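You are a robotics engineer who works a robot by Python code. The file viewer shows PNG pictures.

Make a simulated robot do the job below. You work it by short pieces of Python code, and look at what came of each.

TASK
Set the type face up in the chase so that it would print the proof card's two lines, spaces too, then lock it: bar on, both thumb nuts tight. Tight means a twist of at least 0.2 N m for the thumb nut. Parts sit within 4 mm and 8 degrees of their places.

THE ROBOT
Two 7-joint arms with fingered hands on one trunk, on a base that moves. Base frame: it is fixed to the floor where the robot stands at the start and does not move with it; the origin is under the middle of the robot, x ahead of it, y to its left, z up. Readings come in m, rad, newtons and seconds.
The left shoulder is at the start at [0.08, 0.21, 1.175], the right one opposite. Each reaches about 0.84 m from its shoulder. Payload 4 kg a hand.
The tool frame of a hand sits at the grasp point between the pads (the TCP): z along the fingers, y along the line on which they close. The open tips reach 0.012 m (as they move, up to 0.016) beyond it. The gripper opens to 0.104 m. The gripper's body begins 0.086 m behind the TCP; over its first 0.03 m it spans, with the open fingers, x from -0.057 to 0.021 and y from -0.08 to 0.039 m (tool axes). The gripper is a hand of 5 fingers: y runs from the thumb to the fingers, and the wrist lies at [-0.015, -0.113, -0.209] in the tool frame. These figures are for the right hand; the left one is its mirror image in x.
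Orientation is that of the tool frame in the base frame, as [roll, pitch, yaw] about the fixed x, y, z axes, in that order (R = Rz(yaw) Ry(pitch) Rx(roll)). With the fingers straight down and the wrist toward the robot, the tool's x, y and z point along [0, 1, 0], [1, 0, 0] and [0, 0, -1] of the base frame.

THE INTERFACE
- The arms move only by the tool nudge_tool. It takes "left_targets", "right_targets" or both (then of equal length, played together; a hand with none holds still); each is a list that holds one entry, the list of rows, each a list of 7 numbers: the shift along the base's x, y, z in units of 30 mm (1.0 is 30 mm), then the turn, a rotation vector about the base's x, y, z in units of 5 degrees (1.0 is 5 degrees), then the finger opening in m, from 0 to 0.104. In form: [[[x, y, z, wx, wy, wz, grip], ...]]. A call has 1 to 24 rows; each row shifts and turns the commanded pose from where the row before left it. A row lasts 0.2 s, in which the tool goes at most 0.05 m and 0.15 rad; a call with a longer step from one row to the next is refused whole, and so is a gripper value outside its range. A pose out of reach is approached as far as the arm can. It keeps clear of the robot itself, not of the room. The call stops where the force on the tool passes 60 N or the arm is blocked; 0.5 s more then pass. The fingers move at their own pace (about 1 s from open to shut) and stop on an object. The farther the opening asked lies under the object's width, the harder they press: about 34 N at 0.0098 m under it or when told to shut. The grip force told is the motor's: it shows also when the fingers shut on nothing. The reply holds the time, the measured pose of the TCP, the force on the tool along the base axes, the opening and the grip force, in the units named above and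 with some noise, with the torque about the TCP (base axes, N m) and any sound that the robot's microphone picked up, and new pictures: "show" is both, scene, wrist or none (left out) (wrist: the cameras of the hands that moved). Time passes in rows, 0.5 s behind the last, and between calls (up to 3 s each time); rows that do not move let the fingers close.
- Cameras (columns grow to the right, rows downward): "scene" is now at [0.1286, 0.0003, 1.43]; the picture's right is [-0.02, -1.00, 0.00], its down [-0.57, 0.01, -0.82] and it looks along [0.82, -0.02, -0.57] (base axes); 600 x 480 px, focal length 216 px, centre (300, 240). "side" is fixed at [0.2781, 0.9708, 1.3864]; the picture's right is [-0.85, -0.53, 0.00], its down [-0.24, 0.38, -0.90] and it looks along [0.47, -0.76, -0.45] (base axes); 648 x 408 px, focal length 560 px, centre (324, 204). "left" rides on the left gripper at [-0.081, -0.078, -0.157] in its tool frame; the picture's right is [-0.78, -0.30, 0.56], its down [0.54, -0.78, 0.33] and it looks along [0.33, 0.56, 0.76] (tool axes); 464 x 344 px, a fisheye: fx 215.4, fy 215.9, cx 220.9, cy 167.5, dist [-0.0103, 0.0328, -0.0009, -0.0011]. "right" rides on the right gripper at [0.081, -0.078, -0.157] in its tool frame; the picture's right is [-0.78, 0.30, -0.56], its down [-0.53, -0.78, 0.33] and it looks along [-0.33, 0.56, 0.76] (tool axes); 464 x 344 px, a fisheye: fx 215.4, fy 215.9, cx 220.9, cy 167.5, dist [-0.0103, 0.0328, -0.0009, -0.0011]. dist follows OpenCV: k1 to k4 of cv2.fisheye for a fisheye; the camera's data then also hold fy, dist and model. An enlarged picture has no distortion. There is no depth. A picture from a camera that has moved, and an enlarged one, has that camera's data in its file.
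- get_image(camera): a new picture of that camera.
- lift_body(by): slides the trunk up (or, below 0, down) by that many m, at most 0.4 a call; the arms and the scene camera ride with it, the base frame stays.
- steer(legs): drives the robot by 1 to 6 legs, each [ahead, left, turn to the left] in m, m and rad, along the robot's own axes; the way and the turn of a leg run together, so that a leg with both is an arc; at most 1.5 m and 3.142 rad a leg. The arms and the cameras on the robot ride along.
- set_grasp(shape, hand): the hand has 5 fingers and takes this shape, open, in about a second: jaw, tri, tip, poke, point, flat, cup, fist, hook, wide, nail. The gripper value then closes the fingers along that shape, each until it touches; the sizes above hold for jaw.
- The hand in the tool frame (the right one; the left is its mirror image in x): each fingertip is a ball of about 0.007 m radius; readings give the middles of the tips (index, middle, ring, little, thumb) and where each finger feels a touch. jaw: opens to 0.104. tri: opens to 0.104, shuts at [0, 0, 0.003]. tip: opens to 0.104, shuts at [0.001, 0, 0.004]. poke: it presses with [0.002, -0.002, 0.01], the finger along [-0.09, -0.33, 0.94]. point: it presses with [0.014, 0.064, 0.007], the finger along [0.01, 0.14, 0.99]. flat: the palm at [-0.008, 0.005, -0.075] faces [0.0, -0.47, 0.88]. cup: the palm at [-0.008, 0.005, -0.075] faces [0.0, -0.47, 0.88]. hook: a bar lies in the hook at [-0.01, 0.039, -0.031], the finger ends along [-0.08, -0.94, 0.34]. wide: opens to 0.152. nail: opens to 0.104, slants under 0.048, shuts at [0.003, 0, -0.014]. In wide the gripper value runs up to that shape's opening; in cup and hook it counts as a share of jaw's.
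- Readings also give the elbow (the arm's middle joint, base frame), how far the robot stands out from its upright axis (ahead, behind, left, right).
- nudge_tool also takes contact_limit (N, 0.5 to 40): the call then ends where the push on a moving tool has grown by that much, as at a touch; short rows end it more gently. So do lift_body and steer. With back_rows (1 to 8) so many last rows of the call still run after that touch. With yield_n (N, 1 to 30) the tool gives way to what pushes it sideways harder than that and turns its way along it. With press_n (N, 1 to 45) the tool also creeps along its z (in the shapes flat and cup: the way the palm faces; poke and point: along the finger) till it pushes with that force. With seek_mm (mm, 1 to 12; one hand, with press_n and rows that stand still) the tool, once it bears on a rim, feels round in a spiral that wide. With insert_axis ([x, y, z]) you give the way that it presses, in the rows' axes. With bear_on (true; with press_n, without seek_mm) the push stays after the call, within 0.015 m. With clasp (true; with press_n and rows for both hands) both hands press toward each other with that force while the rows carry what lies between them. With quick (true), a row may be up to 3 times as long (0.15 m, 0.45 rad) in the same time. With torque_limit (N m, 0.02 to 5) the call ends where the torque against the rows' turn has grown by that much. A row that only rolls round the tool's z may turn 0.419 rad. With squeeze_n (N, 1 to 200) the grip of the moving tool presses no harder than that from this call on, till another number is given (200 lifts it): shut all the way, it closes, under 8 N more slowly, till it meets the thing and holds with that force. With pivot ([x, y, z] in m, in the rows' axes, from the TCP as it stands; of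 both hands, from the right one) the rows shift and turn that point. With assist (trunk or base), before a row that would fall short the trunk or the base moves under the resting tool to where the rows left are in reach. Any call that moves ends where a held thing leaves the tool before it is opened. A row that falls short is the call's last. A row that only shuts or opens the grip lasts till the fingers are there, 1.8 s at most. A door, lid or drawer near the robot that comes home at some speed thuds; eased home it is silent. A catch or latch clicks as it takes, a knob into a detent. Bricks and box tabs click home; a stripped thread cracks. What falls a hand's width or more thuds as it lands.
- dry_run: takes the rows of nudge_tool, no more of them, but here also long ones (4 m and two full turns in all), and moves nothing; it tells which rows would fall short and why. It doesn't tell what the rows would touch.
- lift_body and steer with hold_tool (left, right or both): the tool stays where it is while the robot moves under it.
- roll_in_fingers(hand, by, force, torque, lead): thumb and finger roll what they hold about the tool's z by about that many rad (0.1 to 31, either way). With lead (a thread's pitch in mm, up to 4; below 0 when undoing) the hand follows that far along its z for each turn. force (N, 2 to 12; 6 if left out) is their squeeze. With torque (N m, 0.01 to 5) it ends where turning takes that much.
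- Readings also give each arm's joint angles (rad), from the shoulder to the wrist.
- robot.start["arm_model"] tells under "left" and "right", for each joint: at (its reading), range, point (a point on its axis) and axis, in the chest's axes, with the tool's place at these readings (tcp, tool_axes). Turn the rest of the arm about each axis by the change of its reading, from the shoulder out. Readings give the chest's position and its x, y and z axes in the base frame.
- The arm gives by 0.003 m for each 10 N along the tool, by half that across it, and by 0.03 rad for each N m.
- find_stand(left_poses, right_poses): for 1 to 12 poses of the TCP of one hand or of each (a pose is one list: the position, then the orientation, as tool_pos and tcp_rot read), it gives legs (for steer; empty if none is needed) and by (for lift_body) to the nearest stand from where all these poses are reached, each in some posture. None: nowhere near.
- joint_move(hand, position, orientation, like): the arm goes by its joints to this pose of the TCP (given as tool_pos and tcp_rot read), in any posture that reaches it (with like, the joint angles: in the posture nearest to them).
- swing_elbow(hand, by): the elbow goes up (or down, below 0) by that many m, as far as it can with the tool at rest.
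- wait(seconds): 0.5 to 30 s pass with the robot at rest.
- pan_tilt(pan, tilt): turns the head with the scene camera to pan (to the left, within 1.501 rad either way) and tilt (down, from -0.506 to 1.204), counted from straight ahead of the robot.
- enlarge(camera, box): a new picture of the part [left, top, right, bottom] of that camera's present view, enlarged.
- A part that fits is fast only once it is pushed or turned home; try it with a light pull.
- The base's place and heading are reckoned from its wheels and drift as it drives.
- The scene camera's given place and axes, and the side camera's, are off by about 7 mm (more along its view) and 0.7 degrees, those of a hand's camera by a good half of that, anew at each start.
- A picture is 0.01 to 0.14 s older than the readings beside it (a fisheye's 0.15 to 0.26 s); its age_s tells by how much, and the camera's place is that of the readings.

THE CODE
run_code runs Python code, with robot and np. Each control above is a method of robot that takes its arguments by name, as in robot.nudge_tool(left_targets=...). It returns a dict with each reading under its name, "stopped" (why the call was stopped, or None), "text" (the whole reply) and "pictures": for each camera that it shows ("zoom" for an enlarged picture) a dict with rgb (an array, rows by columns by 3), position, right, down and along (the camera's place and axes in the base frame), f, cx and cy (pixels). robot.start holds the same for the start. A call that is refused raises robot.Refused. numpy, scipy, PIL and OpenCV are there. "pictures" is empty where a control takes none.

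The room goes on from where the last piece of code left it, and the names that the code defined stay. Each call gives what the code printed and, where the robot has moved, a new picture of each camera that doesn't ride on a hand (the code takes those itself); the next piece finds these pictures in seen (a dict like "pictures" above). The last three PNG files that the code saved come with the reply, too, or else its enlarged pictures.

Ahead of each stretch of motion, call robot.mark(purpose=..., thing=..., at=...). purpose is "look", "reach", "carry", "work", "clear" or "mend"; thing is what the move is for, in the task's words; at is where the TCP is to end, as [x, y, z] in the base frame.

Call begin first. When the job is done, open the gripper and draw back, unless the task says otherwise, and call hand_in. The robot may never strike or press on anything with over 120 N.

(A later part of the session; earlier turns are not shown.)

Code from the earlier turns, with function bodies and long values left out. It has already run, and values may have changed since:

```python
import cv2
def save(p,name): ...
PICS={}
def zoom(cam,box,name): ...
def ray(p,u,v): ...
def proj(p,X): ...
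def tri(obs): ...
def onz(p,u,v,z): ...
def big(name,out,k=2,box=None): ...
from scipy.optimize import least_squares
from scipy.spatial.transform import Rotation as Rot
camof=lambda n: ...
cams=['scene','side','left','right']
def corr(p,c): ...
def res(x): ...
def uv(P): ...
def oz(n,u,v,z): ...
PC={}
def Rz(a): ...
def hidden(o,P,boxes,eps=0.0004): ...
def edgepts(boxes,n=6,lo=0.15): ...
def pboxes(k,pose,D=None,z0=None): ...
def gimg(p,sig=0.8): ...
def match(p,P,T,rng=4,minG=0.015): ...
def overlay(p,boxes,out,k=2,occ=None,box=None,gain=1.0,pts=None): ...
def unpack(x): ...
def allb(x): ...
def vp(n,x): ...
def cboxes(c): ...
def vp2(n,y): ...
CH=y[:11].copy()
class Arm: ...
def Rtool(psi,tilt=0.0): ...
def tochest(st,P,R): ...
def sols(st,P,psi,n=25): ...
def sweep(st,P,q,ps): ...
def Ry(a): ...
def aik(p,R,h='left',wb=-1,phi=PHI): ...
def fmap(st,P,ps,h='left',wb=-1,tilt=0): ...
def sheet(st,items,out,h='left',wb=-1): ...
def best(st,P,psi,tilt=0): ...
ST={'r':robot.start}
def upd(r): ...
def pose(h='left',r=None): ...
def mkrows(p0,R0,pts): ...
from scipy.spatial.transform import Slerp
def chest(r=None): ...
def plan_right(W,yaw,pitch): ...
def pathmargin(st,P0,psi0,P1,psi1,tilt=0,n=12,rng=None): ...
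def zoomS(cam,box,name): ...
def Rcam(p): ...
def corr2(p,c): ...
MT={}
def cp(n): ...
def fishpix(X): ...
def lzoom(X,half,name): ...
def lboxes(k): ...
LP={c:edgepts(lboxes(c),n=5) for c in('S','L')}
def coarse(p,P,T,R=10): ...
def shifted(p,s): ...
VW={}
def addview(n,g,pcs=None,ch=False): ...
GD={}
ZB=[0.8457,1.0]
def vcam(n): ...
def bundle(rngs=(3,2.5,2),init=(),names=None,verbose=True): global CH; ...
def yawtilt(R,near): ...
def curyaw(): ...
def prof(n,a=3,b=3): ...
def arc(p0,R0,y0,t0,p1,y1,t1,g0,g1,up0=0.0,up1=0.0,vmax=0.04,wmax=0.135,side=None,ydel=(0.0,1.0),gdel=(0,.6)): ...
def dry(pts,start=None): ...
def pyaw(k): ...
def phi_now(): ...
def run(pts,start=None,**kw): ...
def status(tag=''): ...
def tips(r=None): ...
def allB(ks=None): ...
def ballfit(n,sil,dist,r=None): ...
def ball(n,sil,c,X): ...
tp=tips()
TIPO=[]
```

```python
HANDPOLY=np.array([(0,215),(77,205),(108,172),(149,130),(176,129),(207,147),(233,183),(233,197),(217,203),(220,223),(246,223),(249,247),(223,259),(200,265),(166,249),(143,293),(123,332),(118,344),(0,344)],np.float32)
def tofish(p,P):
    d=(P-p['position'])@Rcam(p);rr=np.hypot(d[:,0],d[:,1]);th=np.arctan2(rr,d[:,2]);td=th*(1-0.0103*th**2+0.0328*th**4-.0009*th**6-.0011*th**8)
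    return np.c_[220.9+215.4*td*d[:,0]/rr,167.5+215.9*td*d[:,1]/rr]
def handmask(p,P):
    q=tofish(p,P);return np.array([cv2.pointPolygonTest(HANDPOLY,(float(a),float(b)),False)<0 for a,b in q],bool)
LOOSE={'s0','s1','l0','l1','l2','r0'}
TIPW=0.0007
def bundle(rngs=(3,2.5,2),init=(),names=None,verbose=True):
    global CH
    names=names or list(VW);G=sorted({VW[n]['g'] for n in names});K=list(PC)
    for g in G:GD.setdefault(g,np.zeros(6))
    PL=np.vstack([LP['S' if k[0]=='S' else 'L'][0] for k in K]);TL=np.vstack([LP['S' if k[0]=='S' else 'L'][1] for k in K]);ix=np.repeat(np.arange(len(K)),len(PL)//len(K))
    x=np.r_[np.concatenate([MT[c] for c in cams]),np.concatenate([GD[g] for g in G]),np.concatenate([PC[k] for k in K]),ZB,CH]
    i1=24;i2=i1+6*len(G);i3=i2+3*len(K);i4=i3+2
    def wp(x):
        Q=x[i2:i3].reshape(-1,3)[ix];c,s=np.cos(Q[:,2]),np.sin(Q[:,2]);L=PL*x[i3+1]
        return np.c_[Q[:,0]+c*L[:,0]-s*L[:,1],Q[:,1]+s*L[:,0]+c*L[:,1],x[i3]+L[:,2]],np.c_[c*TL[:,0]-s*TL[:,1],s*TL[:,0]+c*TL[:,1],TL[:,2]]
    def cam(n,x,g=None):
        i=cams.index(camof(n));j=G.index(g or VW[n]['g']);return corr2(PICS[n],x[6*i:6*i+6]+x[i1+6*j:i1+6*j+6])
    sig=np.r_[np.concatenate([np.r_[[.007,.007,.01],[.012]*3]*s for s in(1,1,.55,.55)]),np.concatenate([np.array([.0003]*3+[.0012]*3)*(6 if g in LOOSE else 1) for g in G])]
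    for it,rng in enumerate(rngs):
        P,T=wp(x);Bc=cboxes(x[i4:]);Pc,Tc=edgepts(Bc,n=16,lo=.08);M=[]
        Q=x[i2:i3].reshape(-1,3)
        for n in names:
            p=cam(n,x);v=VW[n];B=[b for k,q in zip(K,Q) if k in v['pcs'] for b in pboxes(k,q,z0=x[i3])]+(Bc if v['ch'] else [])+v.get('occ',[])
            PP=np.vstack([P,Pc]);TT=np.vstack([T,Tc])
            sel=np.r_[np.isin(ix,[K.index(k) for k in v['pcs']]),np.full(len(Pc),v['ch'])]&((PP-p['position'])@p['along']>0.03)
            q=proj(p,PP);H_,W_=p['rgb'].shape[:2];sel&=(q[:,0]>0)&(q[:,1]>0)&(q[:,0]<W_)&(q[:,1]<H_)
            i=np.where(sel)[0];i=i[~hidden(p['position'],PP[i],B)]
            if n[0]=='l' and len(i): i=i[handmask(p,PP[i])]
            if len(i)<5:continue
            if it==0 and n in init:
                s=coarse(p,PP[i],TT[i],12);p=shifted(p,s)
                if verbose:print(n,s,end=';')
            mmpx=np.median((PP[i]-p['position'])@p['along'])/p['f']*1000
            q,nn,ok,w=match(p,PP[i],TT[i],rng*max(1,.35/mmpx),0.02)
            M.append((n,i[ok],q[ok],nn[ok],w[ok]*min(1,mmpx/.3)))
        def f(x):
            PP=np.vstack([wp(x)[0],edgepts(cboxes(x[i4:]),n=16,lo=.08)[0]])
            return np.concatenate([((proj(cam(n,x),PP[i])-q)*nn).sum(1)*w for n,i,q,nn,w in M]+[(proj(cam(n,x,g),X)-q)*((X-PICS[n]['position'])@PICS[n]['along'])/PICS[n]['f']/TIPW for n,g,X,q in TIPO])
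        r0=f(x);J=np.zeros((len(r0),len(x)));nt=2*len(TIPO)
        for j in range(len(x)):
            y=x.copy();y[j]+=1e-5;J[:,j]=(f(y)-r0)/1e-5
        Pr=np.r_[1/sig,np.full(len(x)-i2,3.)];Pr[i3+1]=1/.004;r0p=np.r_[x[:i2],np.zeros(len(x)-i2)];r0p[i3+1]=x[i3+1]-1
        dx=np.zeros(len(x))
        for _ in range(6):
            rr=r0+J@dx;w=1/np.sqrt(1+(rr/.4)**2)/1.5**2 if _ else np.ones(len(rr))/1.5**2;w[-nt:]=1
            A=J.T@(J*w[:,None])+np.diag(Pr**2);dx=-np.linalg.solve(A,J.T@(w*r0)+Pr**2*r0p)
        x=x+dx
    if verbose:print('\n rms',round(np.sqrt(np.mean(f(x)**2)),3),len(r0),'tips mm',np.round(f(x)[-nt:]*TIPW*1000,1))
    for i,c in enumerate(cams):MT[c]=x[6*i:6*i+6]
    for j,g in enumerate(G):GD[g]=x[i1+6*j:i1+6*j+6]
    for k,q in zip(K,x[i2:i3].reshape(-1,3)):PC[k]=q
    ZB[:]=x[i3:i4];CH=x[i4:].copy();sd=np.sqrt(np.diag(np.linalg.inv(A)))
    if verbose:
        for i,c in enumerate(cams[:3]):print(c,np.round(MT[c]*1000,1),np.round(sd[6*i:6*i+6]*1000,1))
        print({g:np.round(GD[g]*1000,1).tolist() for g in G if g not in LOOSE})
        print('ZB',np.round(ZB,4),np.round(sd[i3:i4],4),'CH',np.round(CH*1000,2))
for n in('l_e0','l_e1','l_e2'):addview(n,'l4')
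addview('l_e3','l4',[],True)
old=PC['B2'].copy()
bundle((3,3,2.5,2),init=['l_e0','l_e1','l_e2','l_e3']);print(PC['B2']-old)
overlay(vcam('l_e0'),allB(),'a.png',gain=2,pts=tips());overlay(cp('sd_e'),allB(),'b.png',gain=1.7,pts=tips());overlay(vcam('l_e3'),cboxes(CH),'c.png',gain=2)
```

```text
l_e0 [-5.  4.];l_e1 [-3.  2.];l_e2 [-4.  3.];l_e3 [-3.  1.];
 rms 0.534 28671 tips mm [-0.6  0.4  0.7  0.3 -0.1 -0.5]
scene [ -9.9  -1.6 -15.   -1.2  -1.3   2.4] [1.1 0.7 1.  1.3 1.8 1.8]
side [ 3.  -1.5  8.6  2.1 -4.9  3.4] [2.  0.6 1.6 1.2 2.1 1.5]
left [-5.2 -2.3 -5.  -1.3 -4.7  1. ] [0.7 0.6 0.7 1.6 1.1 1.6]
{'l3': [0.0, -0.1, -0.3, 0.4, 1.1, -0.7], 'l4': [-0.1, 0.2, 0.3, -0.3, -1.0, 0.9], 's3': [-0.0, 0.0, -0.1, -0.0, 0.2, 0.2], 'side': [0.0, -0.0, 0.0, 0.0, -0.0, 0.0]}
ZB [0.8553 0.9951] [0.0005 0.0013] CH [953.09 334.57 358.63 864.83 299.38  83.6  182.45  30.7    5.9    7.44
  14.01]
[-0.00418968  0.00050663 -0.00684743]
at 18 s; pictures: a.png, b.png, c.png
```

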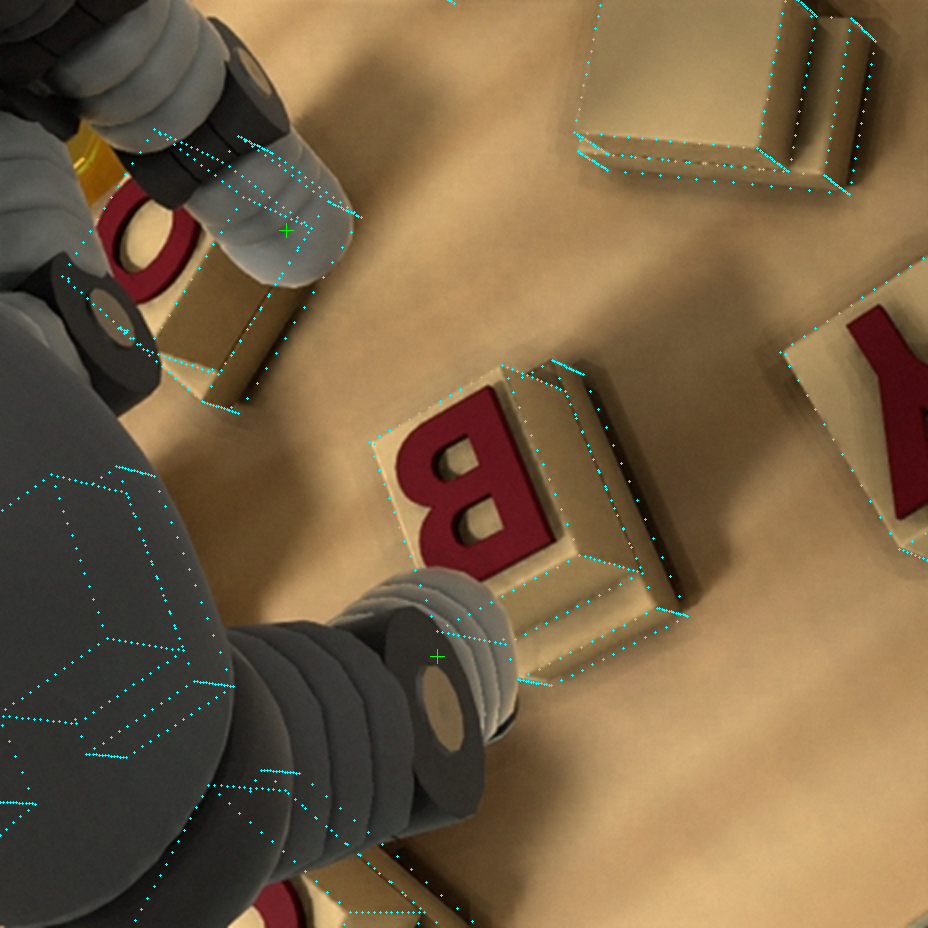

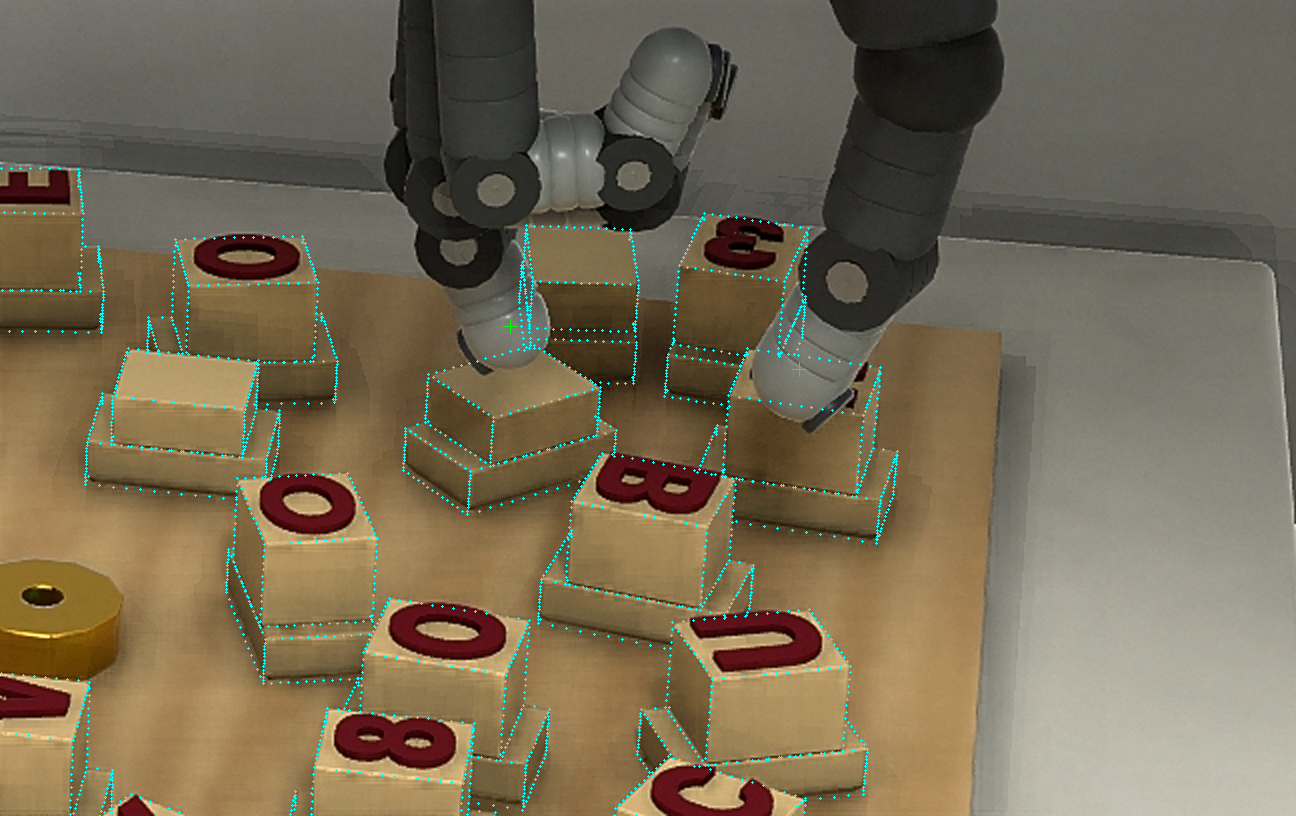

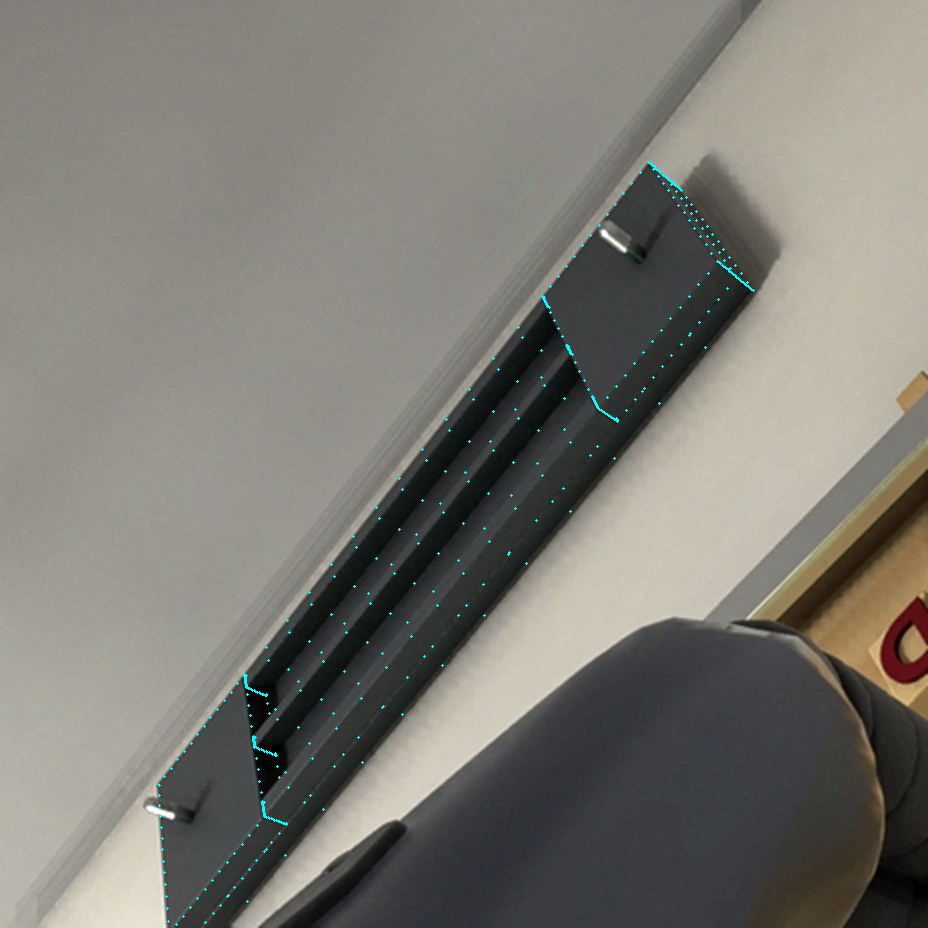

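```python
def line(p0,R0,p1,R1,g0,g1,n,a=1.5,b=2):
    S=Slerp([0,1],Rot.from_matrix([R0,R1]));return [(p0+(p1-p0)*s,S(min(s,1)).as_matrix(),g0+(g1-g0)*s) for s in prof(n,a,b)]
k='B2';R1=Rtool(pyaw(k));tg=np.array([*PC[k][:2],ZB[0]+0.023-0.0045+0.0037])+R1@np.array([-0.0003,0.0004,0])
p0,R0=pose()
mid=np.r_[tg[:2],p0[2]-0.012]
pts=[(mid,R1,.032)]+line(mid,R1,tg,R1,.032,.032,3,1,2)
r=run(pts);status();print(r['left_fingertips'])
zoomS('left',[185,165,275,255],'l_f0');zoom('side',[365,195,473,263],'sd_f')
overlay(cp('l_f0'),allB(),'a.png',gain=2,pts=tips());overlay(cp('sd_f'),[],'b.png',gain=1.7,pts=tips())
```

```text
t 19.3 pos [ 0.6146 -0.1569  0.8787] err mm [-0.8 -1.   1.2] rot [-0.3  -0.31  0.27] F [0.2, 0.7, -0.1] w 0.0321 0.0 phi 100.0
[[0.0005, 0.0224, 0.0043], [0.0091, -0.0037, -0.0474], [0.0251, -0.0076, -0.0549], [0.0362, -0.0093, -0.0623], [0.0001, -0.0243, 0.0031]]
at 19 s; pictures: scene, side, sd_f.png, a.png, b.png
```

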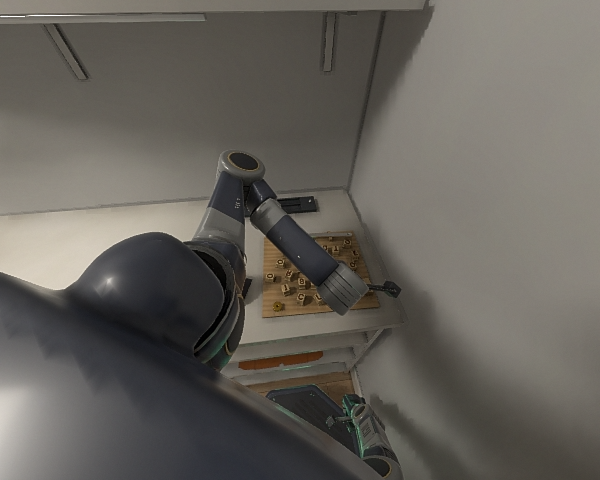

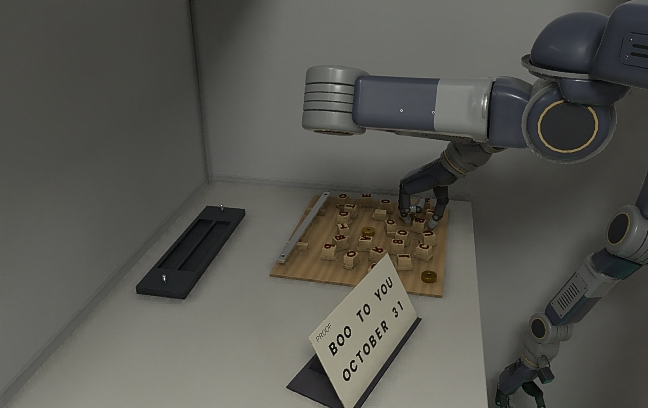

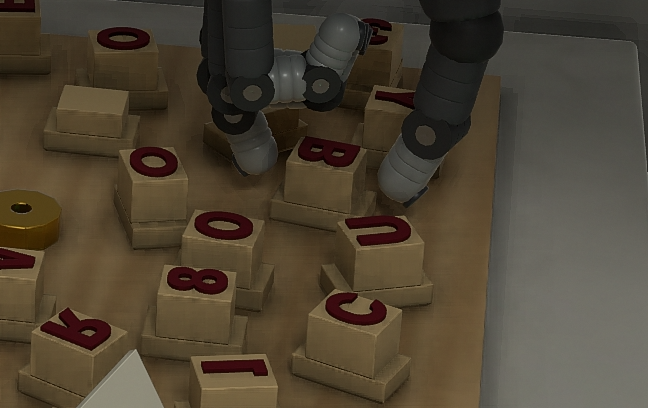

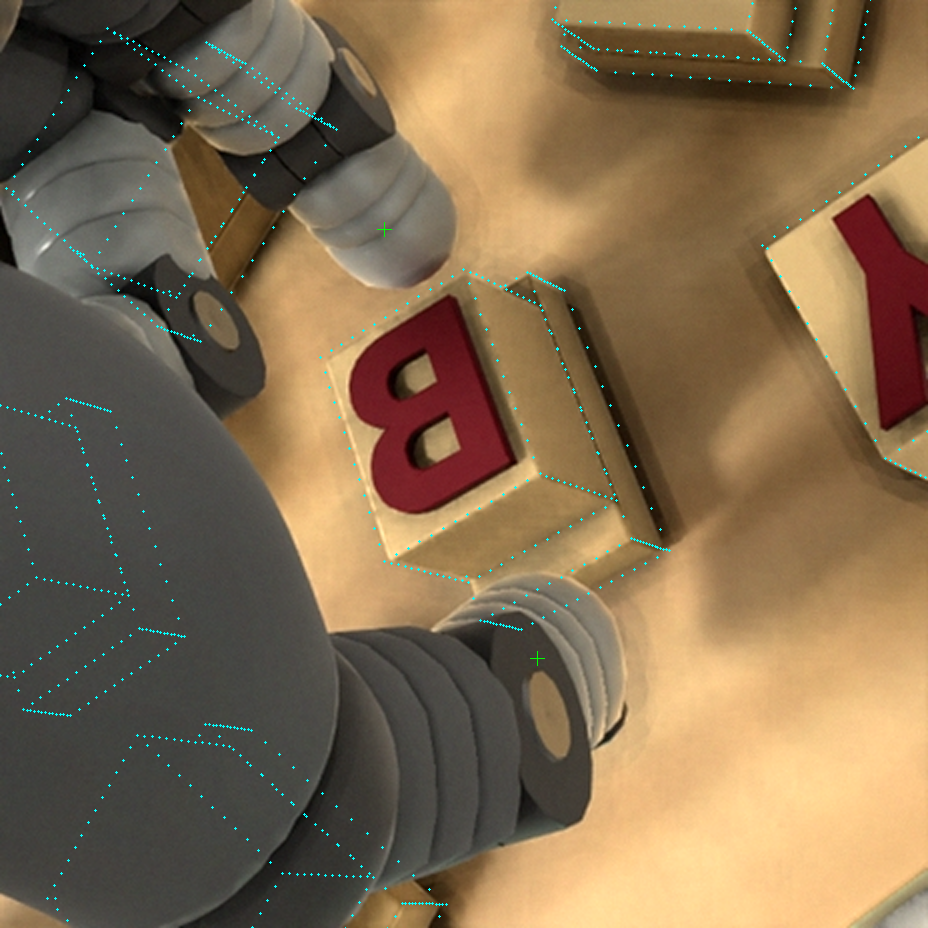

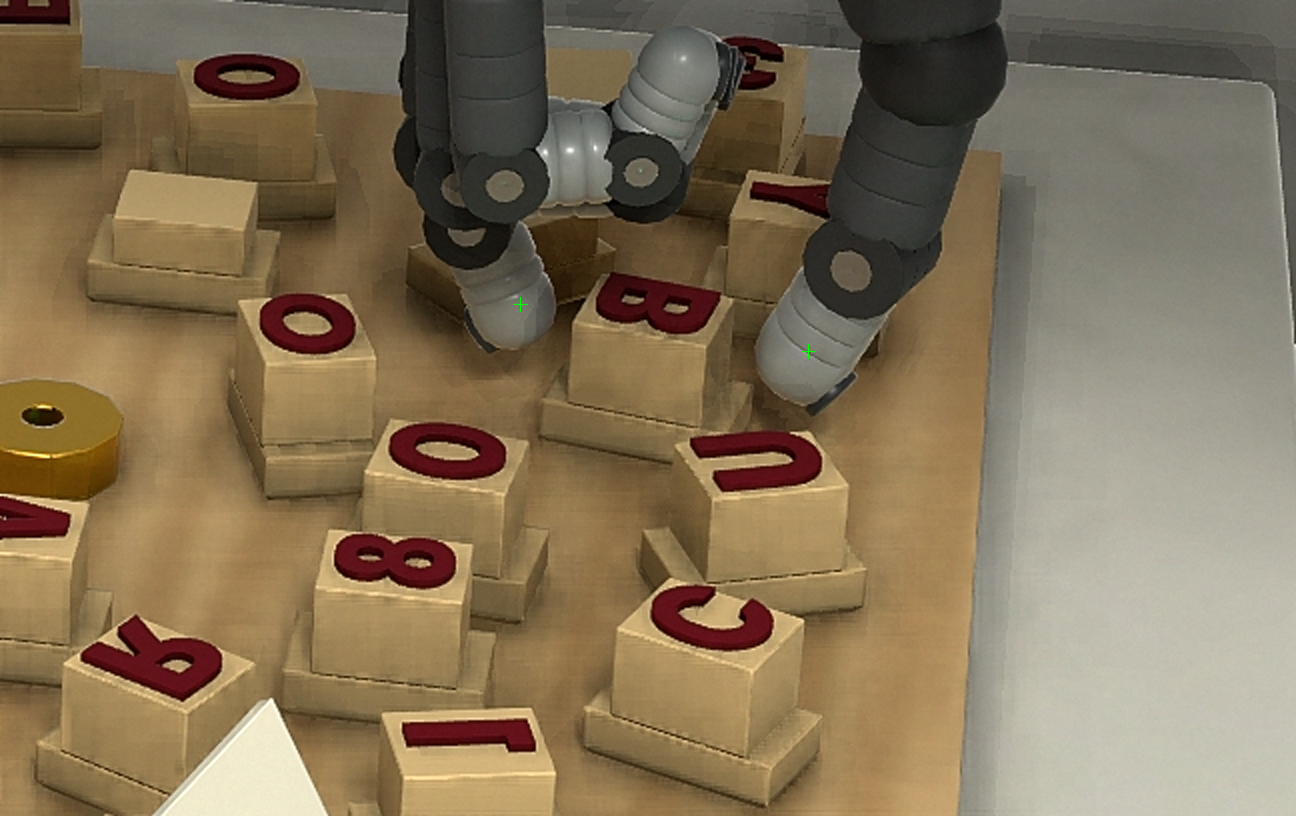

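```python
p0,R0=pose()
r=run([(p0,R0,0.0)],squeeze_n=8);status();print('\n'.join(l for l in r['text'].split('\n') if not l.startswith('right')))
zoomS('left',[185,165,275,255],'l_f1');zoom('side',[365,195,473,263],'sd_f1')
overlay(cp('l_f1'),allB(['B2']),'a.png',gain=2,pts=tips());overlay(cp('sd_f1'),allB(['B2']),'b.png',gain=1.7,pts=tips())
```

```text
t 20.8 pos [ 0.6146 -0.1567  0.8786] err mm [-0.1  0.1 -0.1] rot [0. 0. 0.] F [-0.1, -0.2, -0.3] w 0.0171 8.2 phi 100.0
t: 20.8
left_tool_pos: [0.6311, 0.0629, 0.8786]
left_tcp_rot: [3.137, 0.006, 1.722]
left_wrist_force: [-0.1, -0.2, -0.3]
left_mean force: [0.12, -0.26, 0.02]
left_moment: [0.0, -0.03, -0.01]
left_gripper_width: 0.0171
left_gripper_force: 8.2
left_shape: tip
left_fingertips: [[-0.0012, 0.0131, 0.0045], [0.0088, -0.0038, -0.053], [0.0256, -0.0071, -0.0604], [0.0367, -0.0075, -0.0667], [-0.0002, -0.0178, 0.0037]]
left_touch: [[-0.0007, 0.009, 0.0046], -, -, -, [-0.0006, -0.0135, 0.0027]]
left_joint angles: [0.602, 1.515, -1.974, 2.215, 0.768, -1.705, 2.276]
left_elbow: [0.6743, 0.3043, 1.1661]
left joints allow a turn about the tool's z of: [0.698, -0.873]
trunk travel left (down, up): [-0.55, 0.29]
robot x, y, heading: [0.2228, 0.0704, -0.417]
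stands out: [0.419, 0.27, 0.466, 0.288]
chest position: [0.225, 0.0711, 1.1756]
chest axes: [[0.9144, -0.4049, -0.0018], [0.4049, 0.9144, -0.0008], [0.002, 0.0, 1.0]]
head pan, tilt: [0.66, 0.848]
at 21 s; pictures: scene, side, sd_f1.png, a.png, b.png
```

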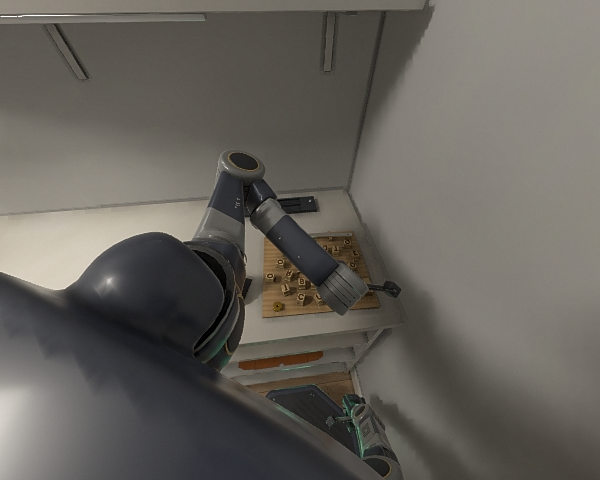

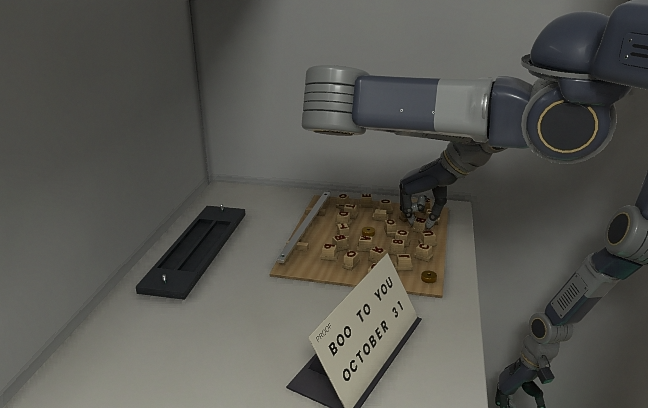

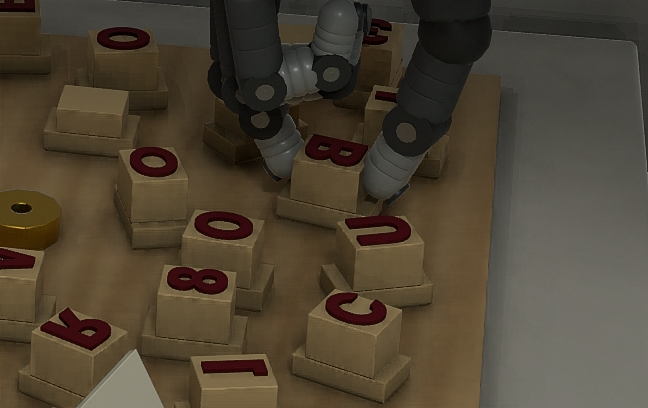

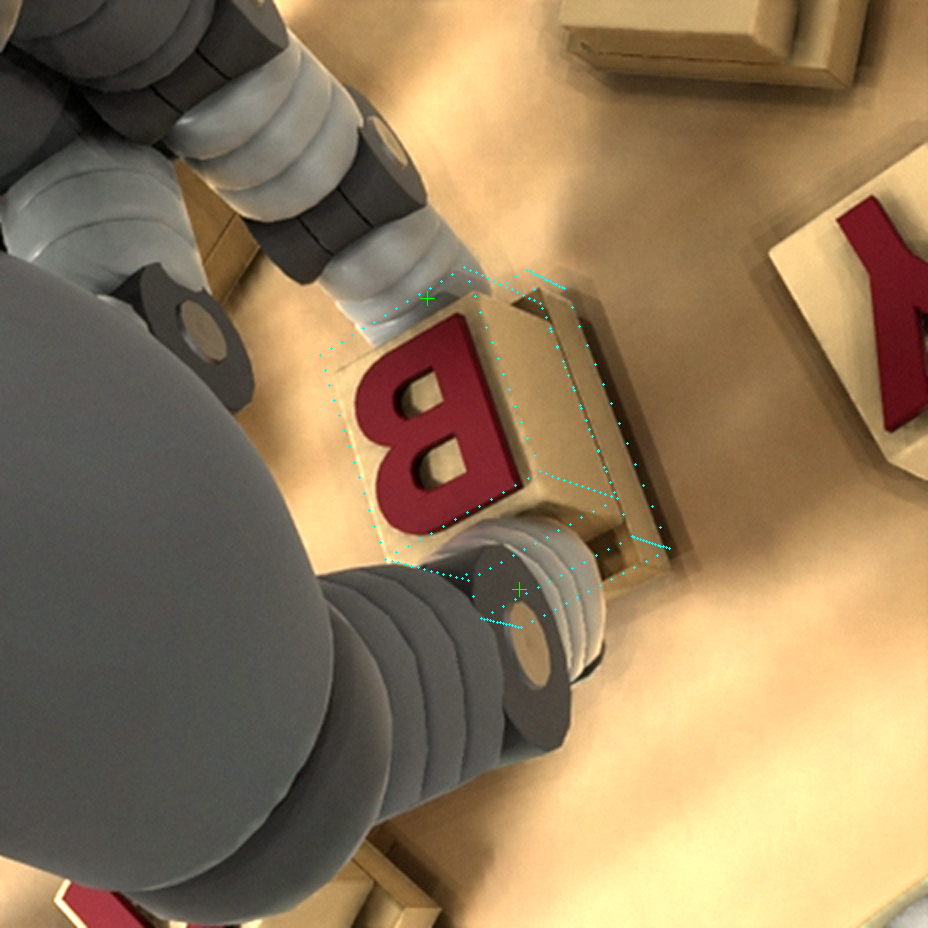

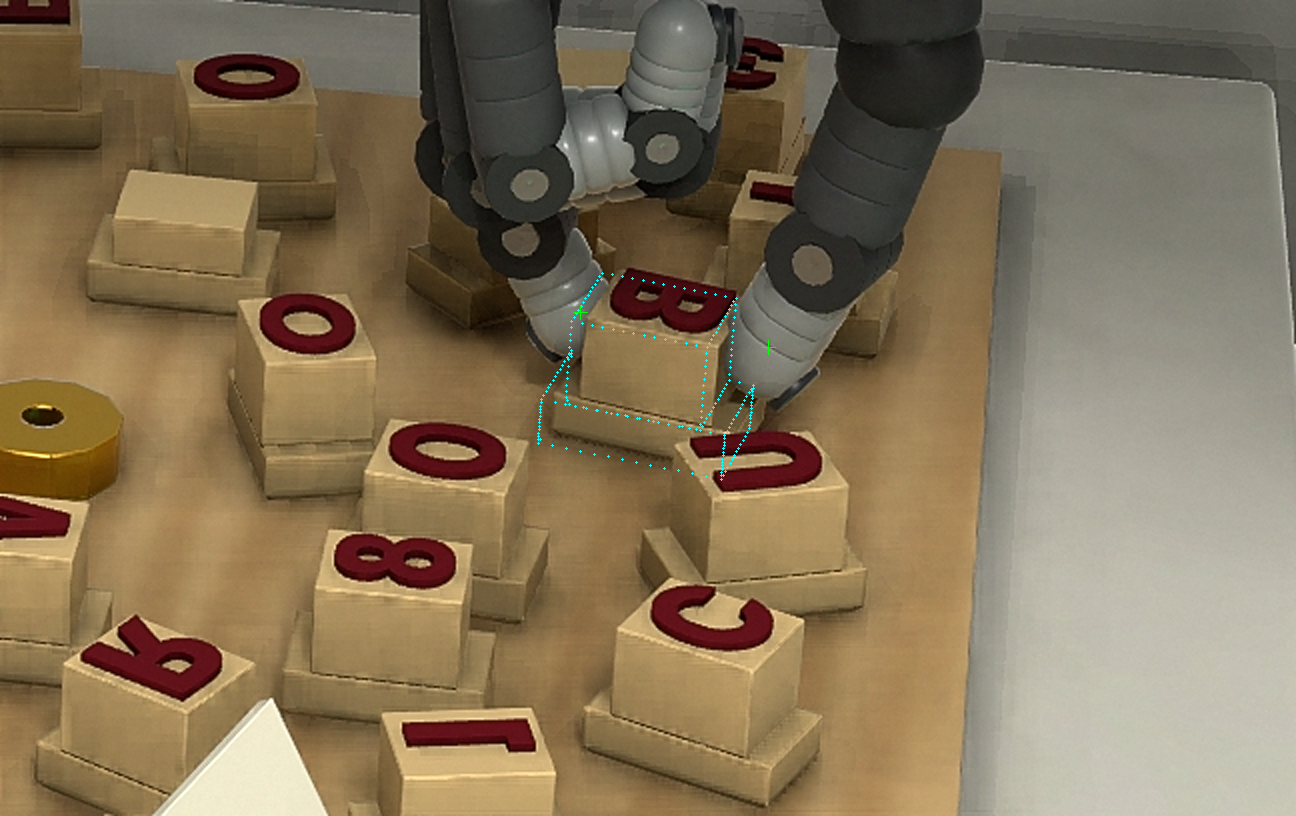

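```python
def slot(row,col,db=0.0,z=0.0):
    a=(1 if row==0 else -1)*(CH[8]+CH[7])/2;b=-0.0914+0.009+0.018*col+db
    return np.array([CH[0],CH[1],CH[3]-CH[9]+z])+Rz(CH[2])@np.array([a,b,0])
def tochase(P): return Rz(CH[2]).T@(np.asarray(P)-[CH[0],CH[1],CH[3]-CH[9]])
p0,R0=pose();y0,t0=curyaw()
off=np.array([0.0,-0.0023,p0[2]-ZB[0]])   # piece bottom centre in the tool frame
R1=Rtool(CH[2]);tg=slot(0,0,0.0015,0.016)-R1@off
pts=arc(p0,R0,y0,t0,tg,CH[2],0,0,0,up0=0.07,up1=0.05,vmax=0.04)
print(dry(pts),np.round([uv(q[0]) for q in pts],3).tolist())
robot.mark(purpose='carry',thing='type B',at=(slot(0,0)-R1@off).tolist())
r=run(pts);status();print(r['left_touch'] if 'left_touch' in r else None,r['left_joint angles'])
zoomS('left',[185,165,275,255],'l_g0');zoomS('left',[190,130,330,270],'l_g1');zoom('side',[165,175,273,243],'sd_g');zoom('scene',[250,165,350,245],'sc_g')
held=[(pose()[0]+pose()[1]@off+[0,0,c[2]],Rz(CH[2]),h) for c,_,h in lboxes('B')]
overlay(cp('l_g1'),cboxes(CH)+held,'a.png',gain=2);overlay(cp('sd_g'),cboxes(CH)+held,'b.png',gain=1.7,pts=tips());overlay(cp('sc_g'),cboxes(CH)+held,'c.png',gain=1.3)
```

```text
every row is in reach (14 of 14 rows) [[0.616, -0.157, 0.892], [0.628, -0.155, 0.914], [0.663, -0.149, 0.931], [0.701, -0.143, 0.938], [0.74, -0.137, 0.942], [0.778, -0.131, 0.943], [0.817, -0.125, 0.944], [0.856, -0.119, 0.944], [0.895, -0.113, 0.942], [0.934, -0.107, 0.94], [0.972, -0.102, 0.935], [1.01, -0.096, 0.926], [1.029, -0.093, 0.909], [1.031, -0.092, 0.897]]
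 t 24.1 pos [ 1.0311 -0.0931  0.8955] err mm [ 0.  -0.8 -1.2] rot [ 0.18  0.17 -0.14] F [-0.2, -0.1, -1.0] w 0.0171 7.9 phi 100.0
[[-0.0015, 0.0096, 0.0036], None, None, None, [-0.0009, -0.0132, 0.0034]] [0.915, 1.534, -1.785, 0.977, 1.096, -0.983, 1.054]
at 24 s; pictures: scene, side, a.png, b.png, c.png
```

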